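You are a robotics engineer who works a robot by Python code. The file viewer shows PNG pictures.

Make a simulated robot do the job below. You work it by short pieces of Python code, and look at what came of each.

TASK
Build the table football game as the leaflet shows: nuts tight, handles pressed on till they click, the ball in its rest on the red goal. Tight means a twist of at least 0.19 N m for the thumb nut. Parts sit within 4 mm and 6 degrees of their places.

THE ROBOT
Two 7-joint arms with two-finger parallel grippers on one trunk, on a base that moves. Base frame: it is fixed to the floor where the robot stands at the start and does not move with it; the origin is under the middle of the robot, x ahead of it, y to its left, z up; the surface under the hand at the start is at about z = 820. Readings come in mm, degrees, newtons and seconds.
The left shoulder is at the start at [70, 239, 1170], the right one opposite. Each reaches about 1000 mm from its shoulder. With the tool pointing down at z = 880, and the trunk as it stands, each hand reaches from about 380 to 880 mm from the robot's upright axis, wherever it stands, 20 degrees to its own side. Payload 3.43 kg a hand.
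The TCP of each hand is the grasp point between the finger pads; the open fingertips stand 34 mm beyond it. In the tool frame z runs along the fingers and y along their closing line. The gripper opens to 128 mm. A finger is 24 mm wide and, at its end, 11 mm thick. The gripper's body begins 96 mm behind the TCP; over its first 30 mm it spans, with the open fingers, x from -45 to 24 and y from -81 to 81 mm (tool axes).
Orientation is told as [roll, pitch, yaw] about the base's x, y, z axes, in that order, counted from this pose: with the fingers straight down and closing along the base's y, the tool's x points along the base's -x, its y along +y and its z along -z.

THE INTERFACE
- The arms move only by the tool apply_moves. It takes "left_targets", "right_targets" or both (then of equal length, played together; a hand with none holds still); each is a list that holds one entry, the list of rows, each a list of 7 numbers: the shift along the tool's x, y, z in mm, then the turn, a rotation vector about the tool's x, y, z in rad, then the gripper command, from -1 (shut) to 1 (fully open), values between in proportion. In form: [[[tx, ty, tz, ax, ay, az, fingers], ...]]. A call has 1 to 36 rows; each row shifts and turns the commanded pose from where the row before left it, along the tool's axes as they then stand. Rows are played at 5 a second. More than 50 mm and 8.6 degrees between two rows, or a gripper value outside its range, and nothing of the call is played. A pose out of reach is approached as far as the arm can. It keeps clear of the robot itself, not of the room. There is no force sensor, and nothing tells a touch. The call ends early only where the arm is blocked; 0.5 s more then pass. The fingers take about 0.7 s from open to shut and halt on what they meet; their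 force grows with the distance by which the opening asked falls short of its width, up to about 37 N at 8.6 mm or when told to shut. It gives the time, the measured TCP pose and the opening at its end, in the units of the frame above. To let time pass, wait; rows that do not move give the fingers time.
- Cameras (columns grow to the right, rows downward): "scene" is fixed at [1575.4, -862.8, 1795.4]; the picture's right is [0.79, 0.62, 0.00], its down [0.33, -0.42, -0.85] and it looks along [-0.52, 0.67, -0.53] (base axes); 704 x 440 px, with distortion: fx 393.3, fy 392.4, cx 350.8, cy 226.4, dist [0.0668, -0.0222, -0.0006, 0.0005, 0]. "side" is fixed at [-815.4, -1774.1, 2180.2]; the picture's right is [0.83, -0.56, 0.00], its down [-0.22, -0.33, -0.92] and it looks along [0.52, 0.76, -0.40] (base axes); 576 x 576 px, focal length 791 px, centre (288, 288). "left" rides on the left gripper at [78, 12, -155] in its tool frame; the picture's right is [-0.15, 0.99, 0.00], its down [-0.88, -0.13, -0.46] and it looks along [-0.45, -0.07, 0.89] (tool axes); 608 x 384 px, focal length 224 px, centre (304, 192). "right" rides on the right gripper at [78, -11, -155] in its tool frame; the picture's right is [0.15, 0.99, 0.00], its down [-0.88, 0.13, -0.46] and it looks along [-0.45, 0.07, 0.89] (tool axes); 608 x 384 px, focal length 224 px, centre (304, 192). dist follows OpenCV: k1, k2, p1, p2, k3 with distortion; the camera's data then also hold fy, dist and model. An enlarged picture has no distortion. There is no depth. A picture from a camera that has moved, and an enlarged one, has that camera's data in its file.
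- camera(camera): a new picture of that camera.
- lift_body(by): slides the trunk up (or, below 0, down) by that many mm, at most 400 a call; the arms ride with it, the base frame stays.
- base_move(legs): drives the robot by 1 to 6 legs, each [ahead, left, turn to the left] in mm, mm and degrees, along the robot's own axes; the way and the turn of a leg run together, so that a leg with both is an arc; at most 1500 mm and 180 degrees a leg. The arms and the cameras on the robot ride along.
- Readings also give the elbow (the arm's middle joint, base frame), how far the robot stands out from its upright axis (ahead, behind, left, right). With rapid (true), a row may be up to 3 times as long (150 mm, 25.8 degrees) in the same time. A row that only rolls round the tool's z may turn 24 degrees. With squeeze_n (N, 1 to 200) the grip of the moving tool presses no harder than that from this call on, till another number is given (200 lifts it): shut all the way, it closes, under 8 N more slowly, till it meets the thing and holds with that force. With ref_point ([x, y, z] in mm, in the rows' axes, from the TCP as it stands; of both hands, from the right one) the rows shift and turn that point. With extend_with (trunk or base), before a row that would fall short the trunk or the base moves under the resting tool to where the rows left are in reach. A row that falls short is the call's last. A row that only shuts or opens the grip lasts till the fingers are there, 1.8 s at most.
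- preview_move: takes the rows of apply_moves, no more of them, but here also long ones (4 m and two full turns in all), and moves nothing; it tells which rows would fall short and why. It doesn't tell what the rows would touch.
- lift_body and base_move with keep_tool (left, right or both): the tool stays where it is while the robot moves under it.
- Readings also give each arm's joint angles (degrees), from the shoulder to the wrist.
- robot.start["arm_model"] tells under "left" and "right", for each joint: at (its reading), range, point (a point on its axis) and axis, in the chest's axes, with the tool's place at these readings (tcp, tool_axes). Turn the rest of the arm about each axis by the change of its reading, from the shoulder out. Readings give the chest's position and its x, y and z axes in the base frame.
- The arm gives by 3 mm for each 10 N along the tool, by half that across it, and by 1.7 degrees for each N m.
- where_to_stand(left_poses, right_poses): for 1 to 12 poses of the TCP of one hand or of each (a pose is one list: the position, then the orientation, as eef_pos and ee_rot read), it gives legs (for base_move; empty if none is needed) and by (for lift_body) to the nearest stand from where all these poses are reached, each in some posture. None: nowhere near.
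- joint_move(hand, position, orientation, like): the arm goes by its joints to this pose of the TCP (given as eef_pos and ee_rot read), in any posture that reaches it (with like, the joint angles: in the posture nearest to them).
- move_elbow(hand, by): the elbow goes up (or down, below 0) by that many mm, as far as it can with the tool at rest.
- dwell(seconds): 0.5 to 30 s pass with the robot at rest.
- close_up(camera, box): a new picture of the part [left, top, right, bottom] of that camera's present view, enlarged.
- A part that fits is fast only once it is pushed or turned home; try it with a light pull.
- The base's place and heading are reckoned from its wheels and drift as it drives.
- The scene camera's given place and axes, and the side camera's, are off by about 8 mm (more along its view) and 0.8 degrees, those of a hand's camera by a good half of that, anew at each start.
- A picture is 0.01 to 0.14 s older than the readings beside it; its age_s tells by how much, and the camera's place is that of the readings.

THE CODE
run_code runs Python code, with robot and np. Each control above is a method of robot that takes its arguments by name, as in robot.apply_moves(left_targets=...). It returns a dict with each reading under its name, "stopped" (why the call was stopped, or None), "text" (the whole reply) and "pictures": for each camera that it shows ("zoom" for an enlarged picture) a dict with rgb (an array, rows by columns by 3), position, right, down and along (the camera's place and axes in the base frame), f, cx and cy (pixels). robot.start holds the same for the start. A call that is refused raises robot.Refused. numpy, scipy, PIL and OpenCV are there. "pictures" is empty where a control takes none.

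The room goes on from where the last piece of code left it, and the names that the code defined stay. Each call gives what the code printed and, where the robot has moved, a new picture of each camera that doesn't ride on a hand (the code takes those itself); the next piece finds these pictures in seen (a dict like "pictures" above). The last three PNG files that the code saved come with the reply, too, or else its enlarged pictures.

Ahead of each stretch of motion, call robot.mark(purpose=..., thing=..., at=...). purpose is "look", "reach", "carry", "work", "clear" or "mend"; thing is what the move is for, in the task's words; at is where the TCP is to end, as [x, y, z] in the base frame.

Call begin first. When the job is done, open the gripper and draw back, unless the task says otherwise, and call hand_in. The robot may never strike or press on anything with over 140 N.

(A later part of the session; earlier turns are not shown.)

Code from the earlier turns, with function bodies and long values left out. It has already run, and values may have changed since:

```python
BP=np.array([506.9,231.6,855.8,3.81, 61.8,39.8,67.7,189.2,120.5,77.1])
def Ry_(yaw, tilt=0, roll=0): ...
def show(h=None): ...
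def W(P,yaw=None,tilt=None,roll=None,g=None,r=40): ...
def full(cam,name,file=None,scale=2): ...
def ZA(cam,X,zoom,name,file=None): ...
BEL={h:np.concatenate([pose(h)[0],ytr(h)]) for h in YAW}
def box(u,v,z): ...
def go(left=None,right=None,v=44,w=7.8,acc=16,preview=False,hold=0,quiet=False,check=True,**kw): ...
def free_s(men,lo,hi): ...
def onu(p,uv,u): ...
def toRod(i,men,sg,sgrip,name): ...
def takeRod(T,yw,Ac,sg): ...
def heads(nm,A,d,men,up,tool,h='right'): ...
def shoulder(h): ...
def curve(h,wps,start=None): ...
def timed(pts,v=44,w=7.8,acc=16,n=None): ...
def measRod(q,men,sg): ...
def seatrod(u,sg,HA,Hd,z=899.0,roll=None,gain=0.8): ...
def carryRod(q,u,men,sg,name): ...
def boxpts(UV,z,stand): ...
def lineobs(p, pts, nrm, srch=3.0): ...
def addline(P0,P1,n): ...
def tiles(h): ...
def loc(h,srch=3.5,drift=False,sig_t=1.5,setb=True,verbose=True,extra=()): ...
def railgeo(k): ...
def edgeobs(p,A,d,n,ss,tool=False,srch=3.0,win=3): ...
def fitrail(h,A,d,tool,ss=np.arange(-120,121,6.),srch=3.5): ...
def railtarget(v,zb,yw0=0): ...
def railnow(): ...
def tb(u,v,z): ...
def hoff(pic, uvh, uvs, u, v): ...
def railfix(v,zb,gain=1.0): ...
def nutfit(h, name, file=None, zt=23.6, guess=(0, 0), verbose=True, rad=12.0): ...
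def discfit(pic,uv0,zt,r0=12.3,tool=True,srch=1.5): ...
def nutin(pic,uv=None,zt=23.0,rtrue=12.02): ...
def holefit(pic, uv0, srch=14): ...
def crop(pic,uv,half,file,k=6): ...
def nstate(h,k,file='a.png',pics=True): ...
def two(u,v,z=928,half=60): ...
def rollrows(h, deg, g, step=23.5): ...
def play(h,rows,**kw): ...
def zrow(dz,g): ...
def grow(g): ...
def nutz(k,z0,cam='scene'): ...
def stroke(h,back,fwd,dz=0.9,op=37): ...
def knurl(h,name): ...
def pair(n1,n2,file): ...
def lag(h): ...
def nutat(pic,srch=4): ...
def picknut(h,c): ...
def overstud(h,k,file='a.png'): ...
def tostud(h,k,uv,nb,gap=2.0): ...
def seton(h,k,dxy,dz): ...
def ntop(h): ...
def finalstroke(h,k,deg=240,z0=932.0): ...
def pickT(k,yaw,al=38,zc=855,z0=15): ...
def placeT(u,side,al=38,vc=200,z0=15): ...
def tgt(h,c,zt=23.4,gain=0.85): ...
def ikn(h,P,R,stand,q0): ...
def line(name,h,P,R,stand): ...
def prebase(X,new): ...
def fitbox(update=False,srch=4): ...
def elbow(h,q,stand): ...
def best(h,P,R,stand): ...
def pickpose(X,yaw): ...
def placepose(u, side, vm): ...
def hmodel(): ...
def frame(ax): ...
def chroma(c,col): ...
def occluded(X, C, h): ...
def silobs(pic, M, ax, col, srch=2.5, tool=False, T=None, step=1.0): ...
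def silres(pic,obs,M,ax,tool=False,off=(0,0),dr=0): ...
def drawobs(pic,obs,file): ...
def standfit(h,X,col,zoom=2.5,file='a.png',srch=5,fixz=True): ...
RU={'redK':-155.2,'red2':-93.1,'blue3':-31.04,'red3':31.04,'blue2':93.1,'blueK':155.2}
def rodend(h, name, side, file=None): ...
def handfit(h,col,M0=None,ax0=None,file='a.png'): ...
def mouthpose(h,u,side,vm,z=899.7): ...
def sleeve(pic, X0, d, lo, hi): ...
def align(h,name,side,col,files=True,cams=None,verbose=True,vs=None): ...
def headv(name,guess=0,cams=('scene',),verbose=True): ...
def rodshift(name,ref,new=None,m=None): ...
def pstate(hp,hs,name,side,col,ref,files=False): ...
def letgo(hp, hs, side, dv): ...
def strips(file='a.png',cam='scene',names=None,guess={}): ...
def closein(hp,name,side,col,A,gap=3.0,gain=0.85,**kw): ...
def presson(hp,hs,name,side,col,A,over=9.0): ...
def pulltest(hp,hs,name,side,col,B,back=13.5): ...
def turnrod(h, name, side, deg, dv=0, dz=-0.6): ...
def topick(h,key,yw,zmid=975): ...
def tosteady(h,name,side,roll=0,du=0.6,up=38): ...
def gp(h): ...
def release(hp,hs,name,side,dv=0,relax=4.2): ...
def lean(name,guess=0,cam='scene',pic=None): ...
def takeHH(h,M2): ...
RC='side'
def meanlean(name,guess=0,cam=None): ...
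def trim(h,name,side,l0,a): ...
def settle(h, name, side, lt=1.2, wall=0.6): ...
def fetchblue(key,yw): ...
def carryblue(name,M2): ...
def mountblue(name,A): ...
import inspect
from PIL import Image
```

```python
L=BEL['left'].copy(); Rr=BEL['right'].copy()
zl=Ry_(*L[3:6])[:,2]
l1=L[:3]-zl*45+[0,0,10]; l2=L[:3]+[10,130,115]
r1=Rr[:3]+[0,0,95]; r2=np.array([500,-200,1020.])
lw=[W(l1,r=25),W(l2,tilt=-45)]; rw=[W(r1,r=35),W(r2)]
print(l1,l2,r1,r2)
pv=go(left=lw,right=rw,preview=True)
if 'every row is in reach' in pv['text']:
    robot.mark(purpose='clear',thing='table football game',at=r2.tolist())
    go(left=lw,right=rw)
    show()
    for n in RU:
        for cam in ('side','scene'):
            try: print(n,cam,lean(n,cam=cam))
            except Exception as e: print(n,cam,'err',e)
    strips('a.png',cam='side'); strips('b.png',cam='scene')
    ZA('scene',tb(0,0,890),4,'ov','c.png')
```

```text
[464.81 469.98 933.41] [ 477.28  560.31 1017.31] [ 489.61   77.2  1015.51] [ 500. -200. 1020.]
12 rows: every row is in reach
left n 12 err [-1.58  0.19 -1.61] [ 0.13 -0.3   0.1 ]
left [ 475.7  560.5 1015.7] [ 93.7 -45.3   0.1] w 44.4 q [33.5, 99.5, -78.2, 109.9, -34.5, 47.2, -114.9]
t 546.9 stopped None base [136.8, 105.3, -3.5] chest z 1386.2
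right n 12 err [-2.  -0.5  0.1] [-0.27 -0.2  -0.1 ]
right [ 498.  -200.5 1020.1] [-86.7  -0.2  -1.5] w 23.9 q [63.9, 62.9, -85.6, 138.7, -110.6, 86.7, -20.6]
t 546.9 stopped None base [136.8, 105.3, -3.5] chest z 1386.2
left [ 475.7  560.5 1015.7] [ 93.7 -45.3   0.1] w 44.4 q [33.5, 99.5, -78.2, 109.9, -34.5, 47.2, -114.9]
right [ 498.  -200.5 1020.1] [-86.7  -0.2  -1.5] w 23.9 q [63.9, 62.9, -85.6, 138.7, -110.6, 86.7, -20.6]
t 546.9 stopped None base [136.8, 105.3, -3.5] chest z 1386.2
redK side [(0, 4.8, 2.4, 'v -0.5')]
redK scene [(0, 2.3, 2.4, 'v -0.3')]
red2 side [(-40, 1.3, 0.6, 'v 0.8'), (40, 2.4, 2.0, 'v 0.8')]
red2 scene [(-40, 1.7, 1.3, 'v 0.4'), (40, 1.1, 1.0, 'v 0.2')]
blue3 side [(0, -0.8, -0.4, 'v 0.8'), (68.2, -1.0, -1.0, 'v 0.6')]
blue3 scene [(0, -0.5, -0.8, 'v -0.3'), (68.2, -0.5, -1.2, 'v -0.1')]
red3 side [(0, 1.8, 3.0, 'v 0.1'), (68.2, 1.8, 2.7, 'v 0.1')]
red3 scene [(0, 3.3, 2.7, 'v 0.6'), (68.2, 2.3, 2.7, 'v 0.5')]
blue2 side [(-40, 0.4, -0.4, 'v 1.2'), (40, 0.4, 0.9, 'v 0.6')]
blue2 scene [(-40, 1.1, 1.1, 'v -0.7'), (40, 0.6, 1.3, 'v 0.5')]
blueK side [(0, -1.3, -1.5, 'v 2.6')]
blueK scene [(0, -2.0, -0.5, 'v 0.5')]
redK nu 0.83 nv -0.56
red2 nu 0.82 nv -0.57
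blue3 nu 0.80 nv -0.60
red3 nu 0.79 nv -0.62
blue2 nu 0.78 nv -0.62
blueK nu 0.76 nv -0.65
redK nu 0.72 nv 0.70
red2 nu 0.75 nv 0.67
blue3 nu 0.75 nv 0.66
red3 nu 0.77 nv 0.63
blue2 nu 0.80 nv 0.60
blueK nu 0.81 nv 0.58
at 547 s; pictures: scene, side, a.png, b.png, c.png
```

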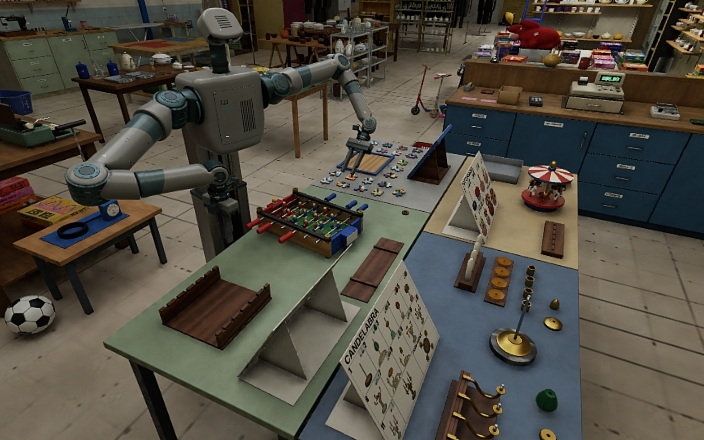

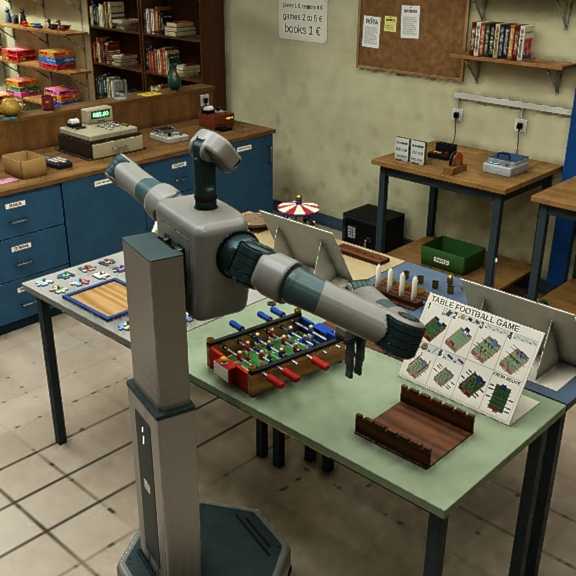

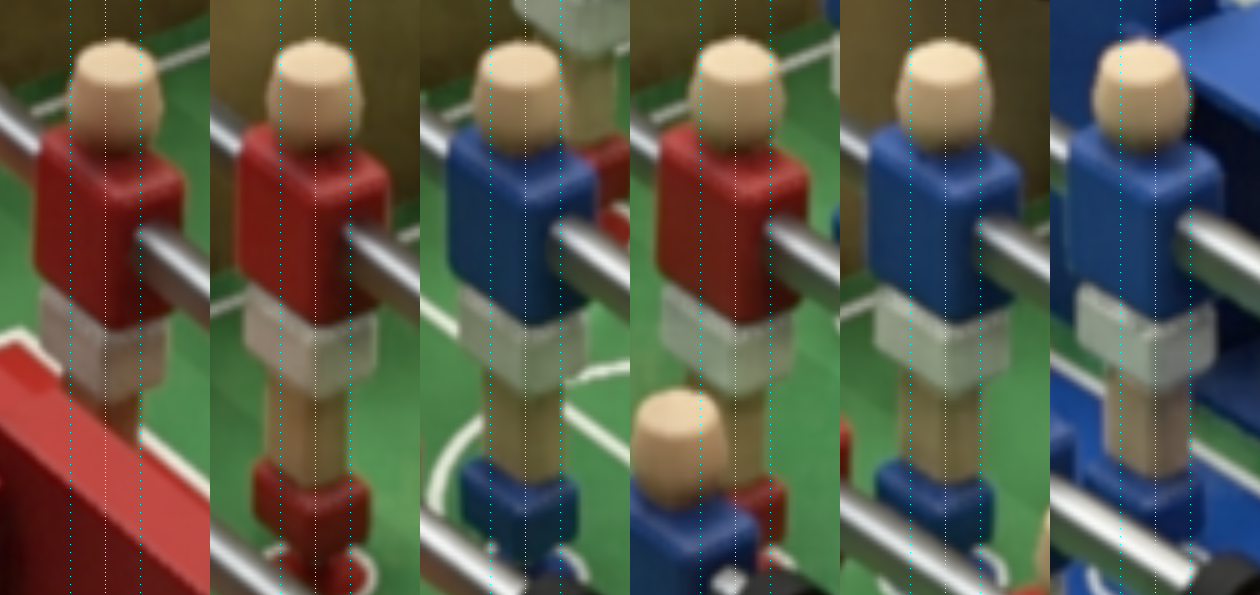

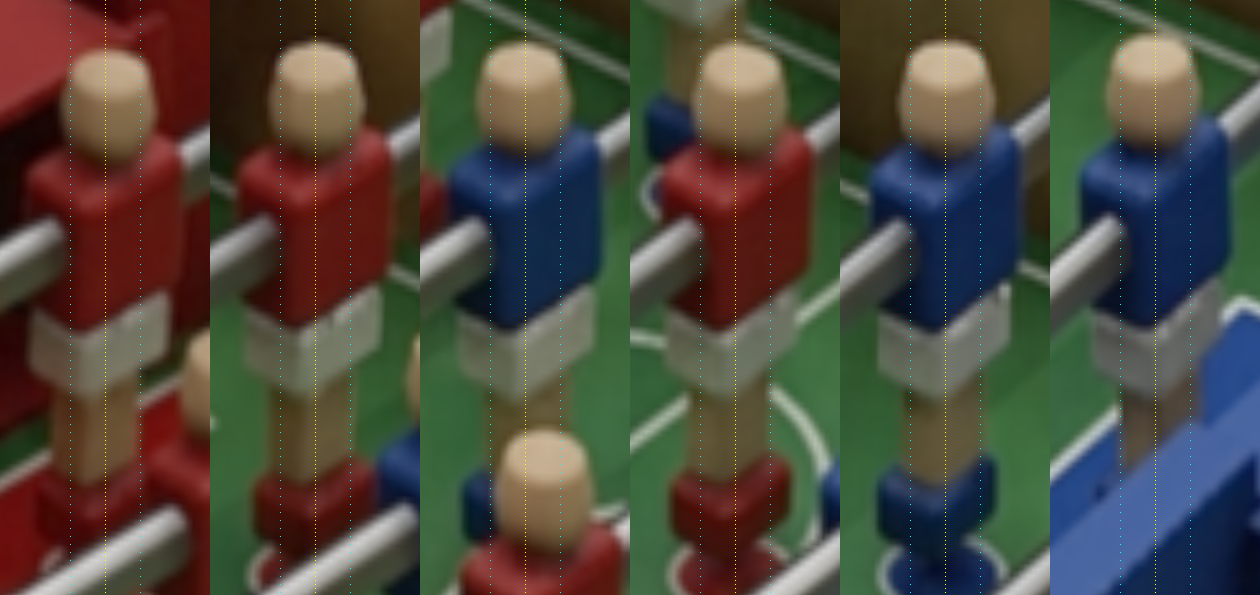

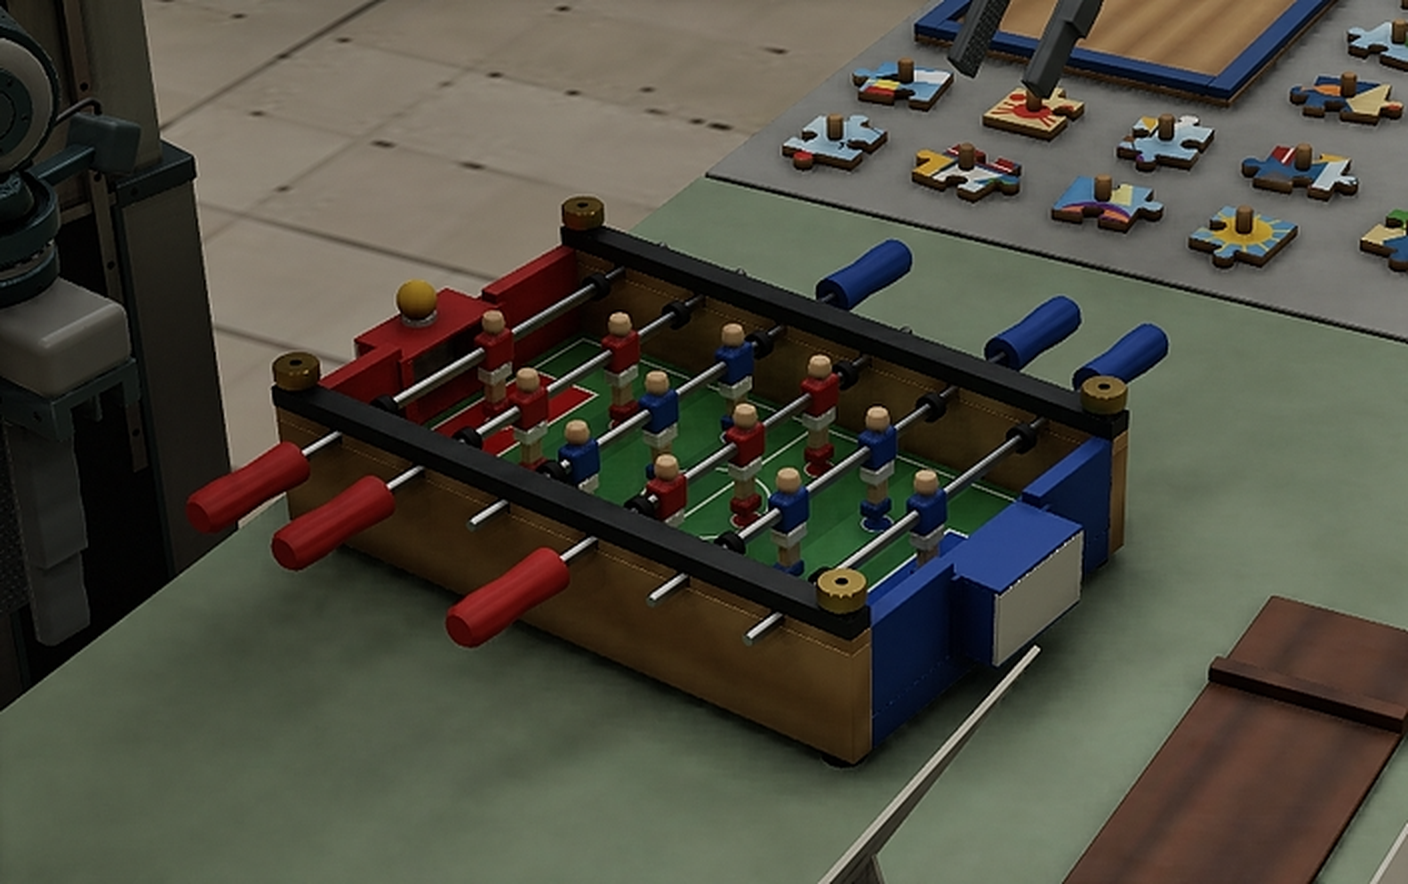

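```python
def zz(cam,b): return robot.close_up(camera=cam,box=b)['pictures']['zoom']['rgb']
a=zz('side',[400,285,550,435]); b=zz('side',[200,280,350,430])
Image.fromarray(np.hstack([np.array(Image.fromarray(x).resize((900,900),Image.LANCZOS)) for x in (a,b)])).save('a.png')
s0=robot.start['pictures']['scene']['rgb']; s1=robot.camera(camera='scene')['pictures']['scene']['rgb']
Image.fromarray(np.vstack([s0,s1])).resize((1056,1320),Image.LANCZOS).save('b.png')
c=zz('side',[470,365,525,420])
Image.fromarray(c).resize((900,900),Image.LANCZOS).save('c.png')
```

```text
at 547 s; pictures: a.png, b.png, c.png
```

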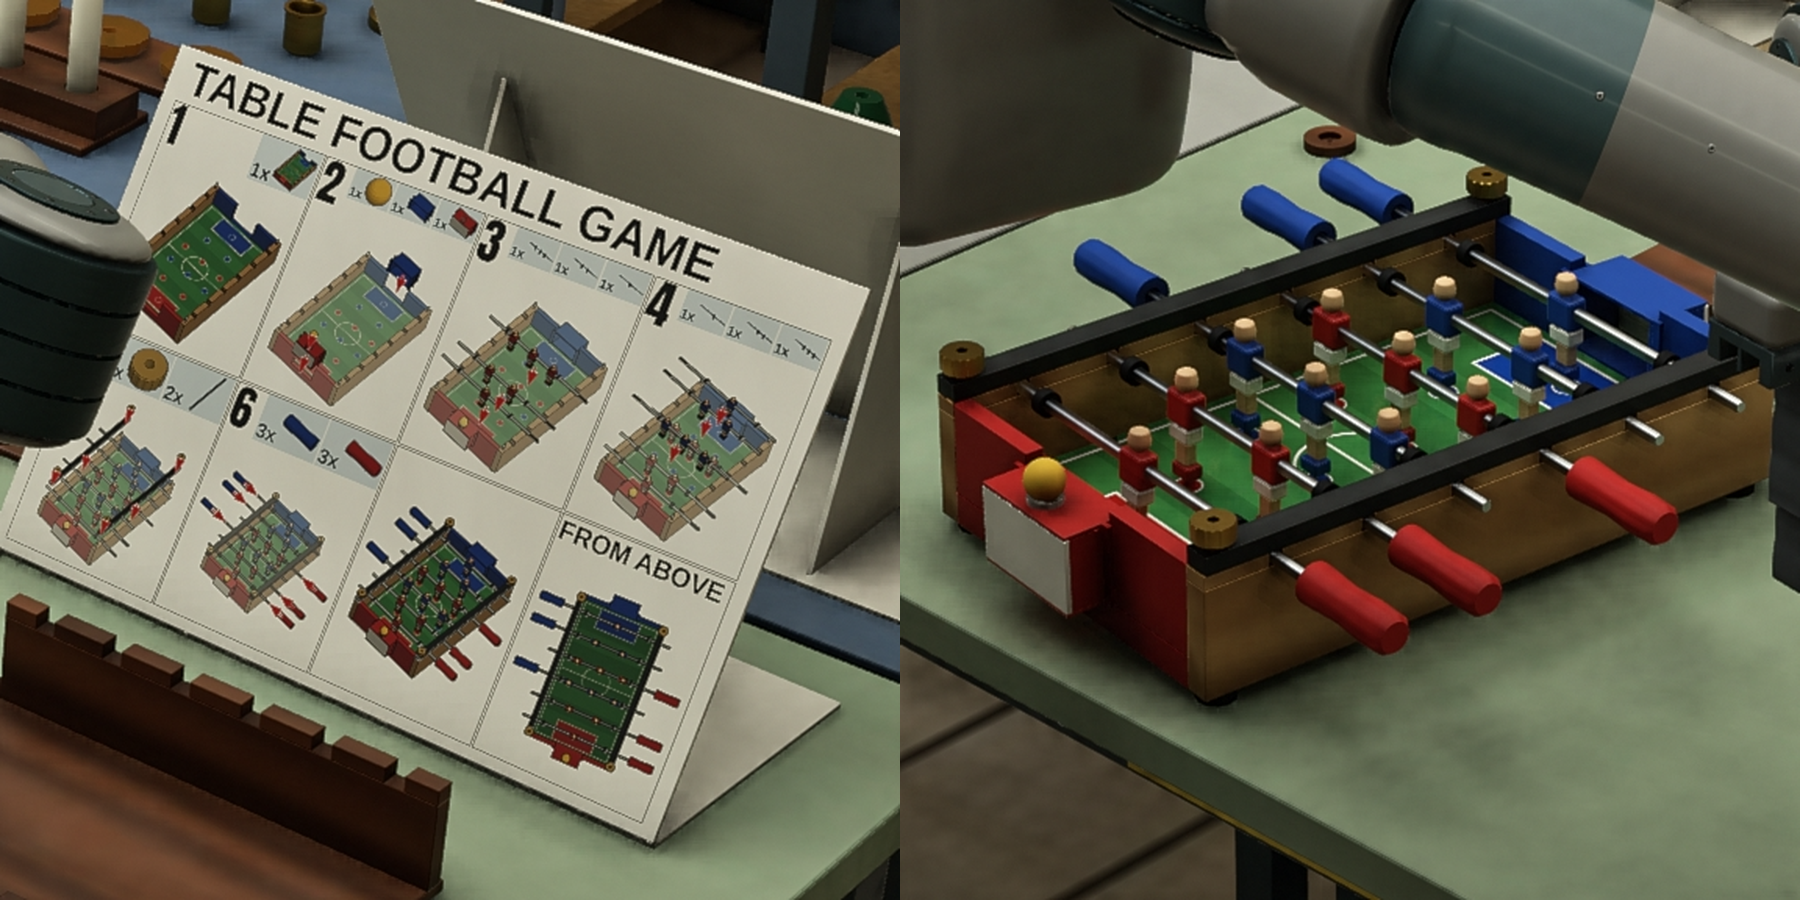

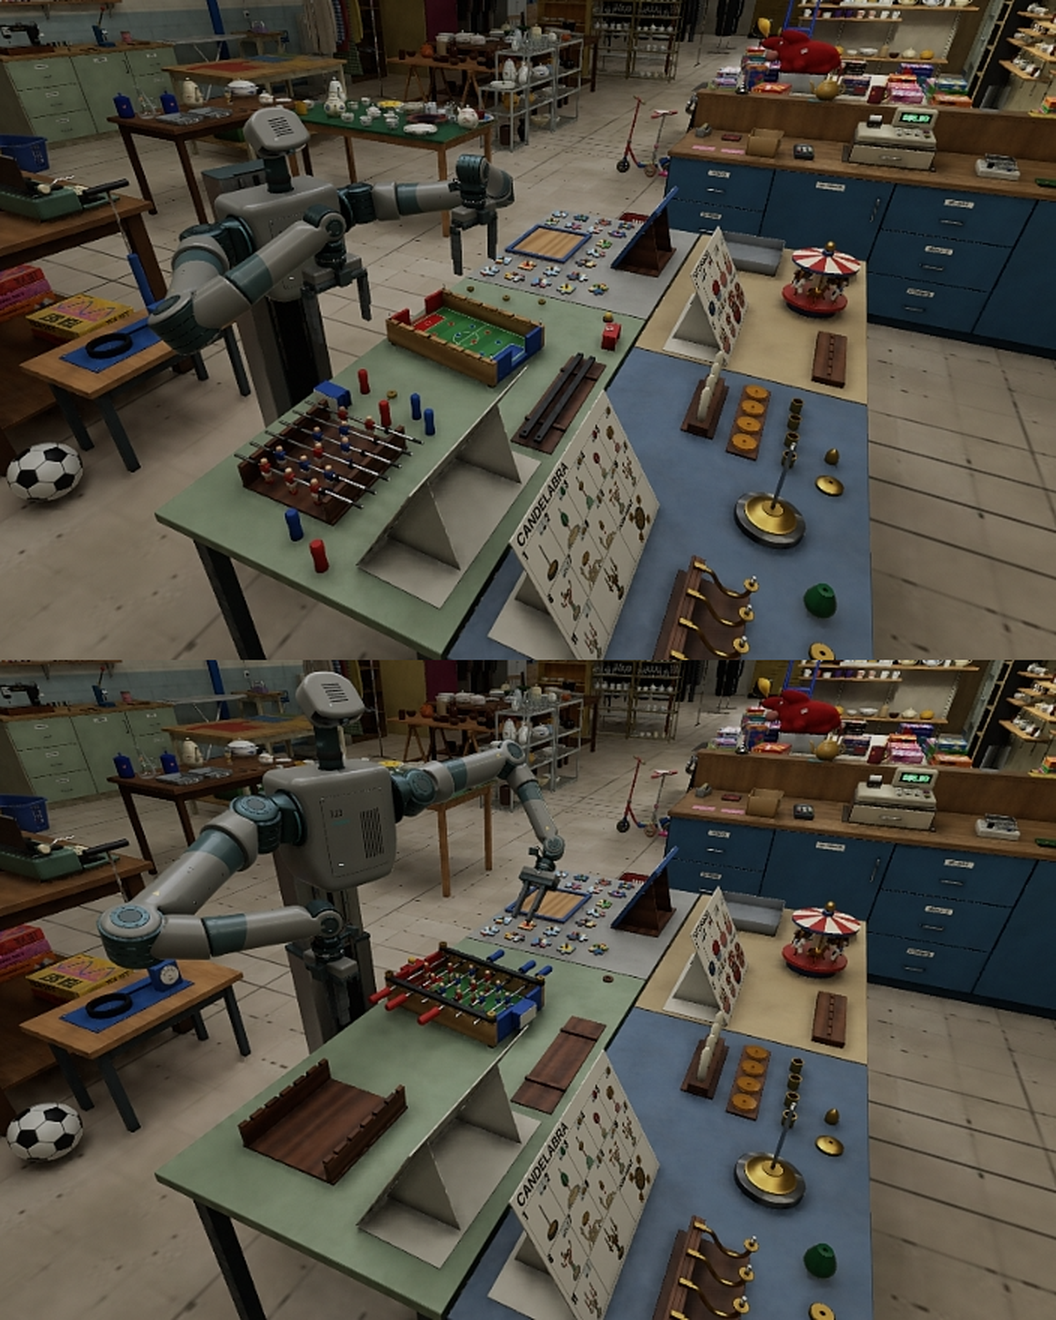

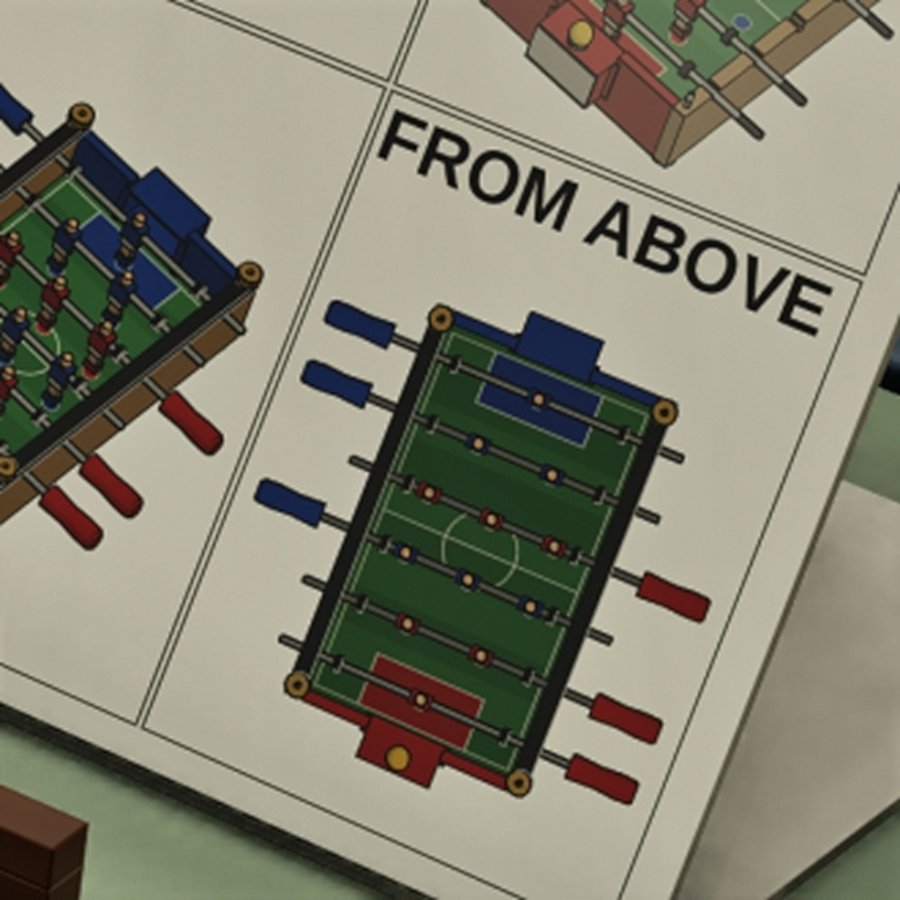

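Request:
hand_in()

```text
Handed in.
```

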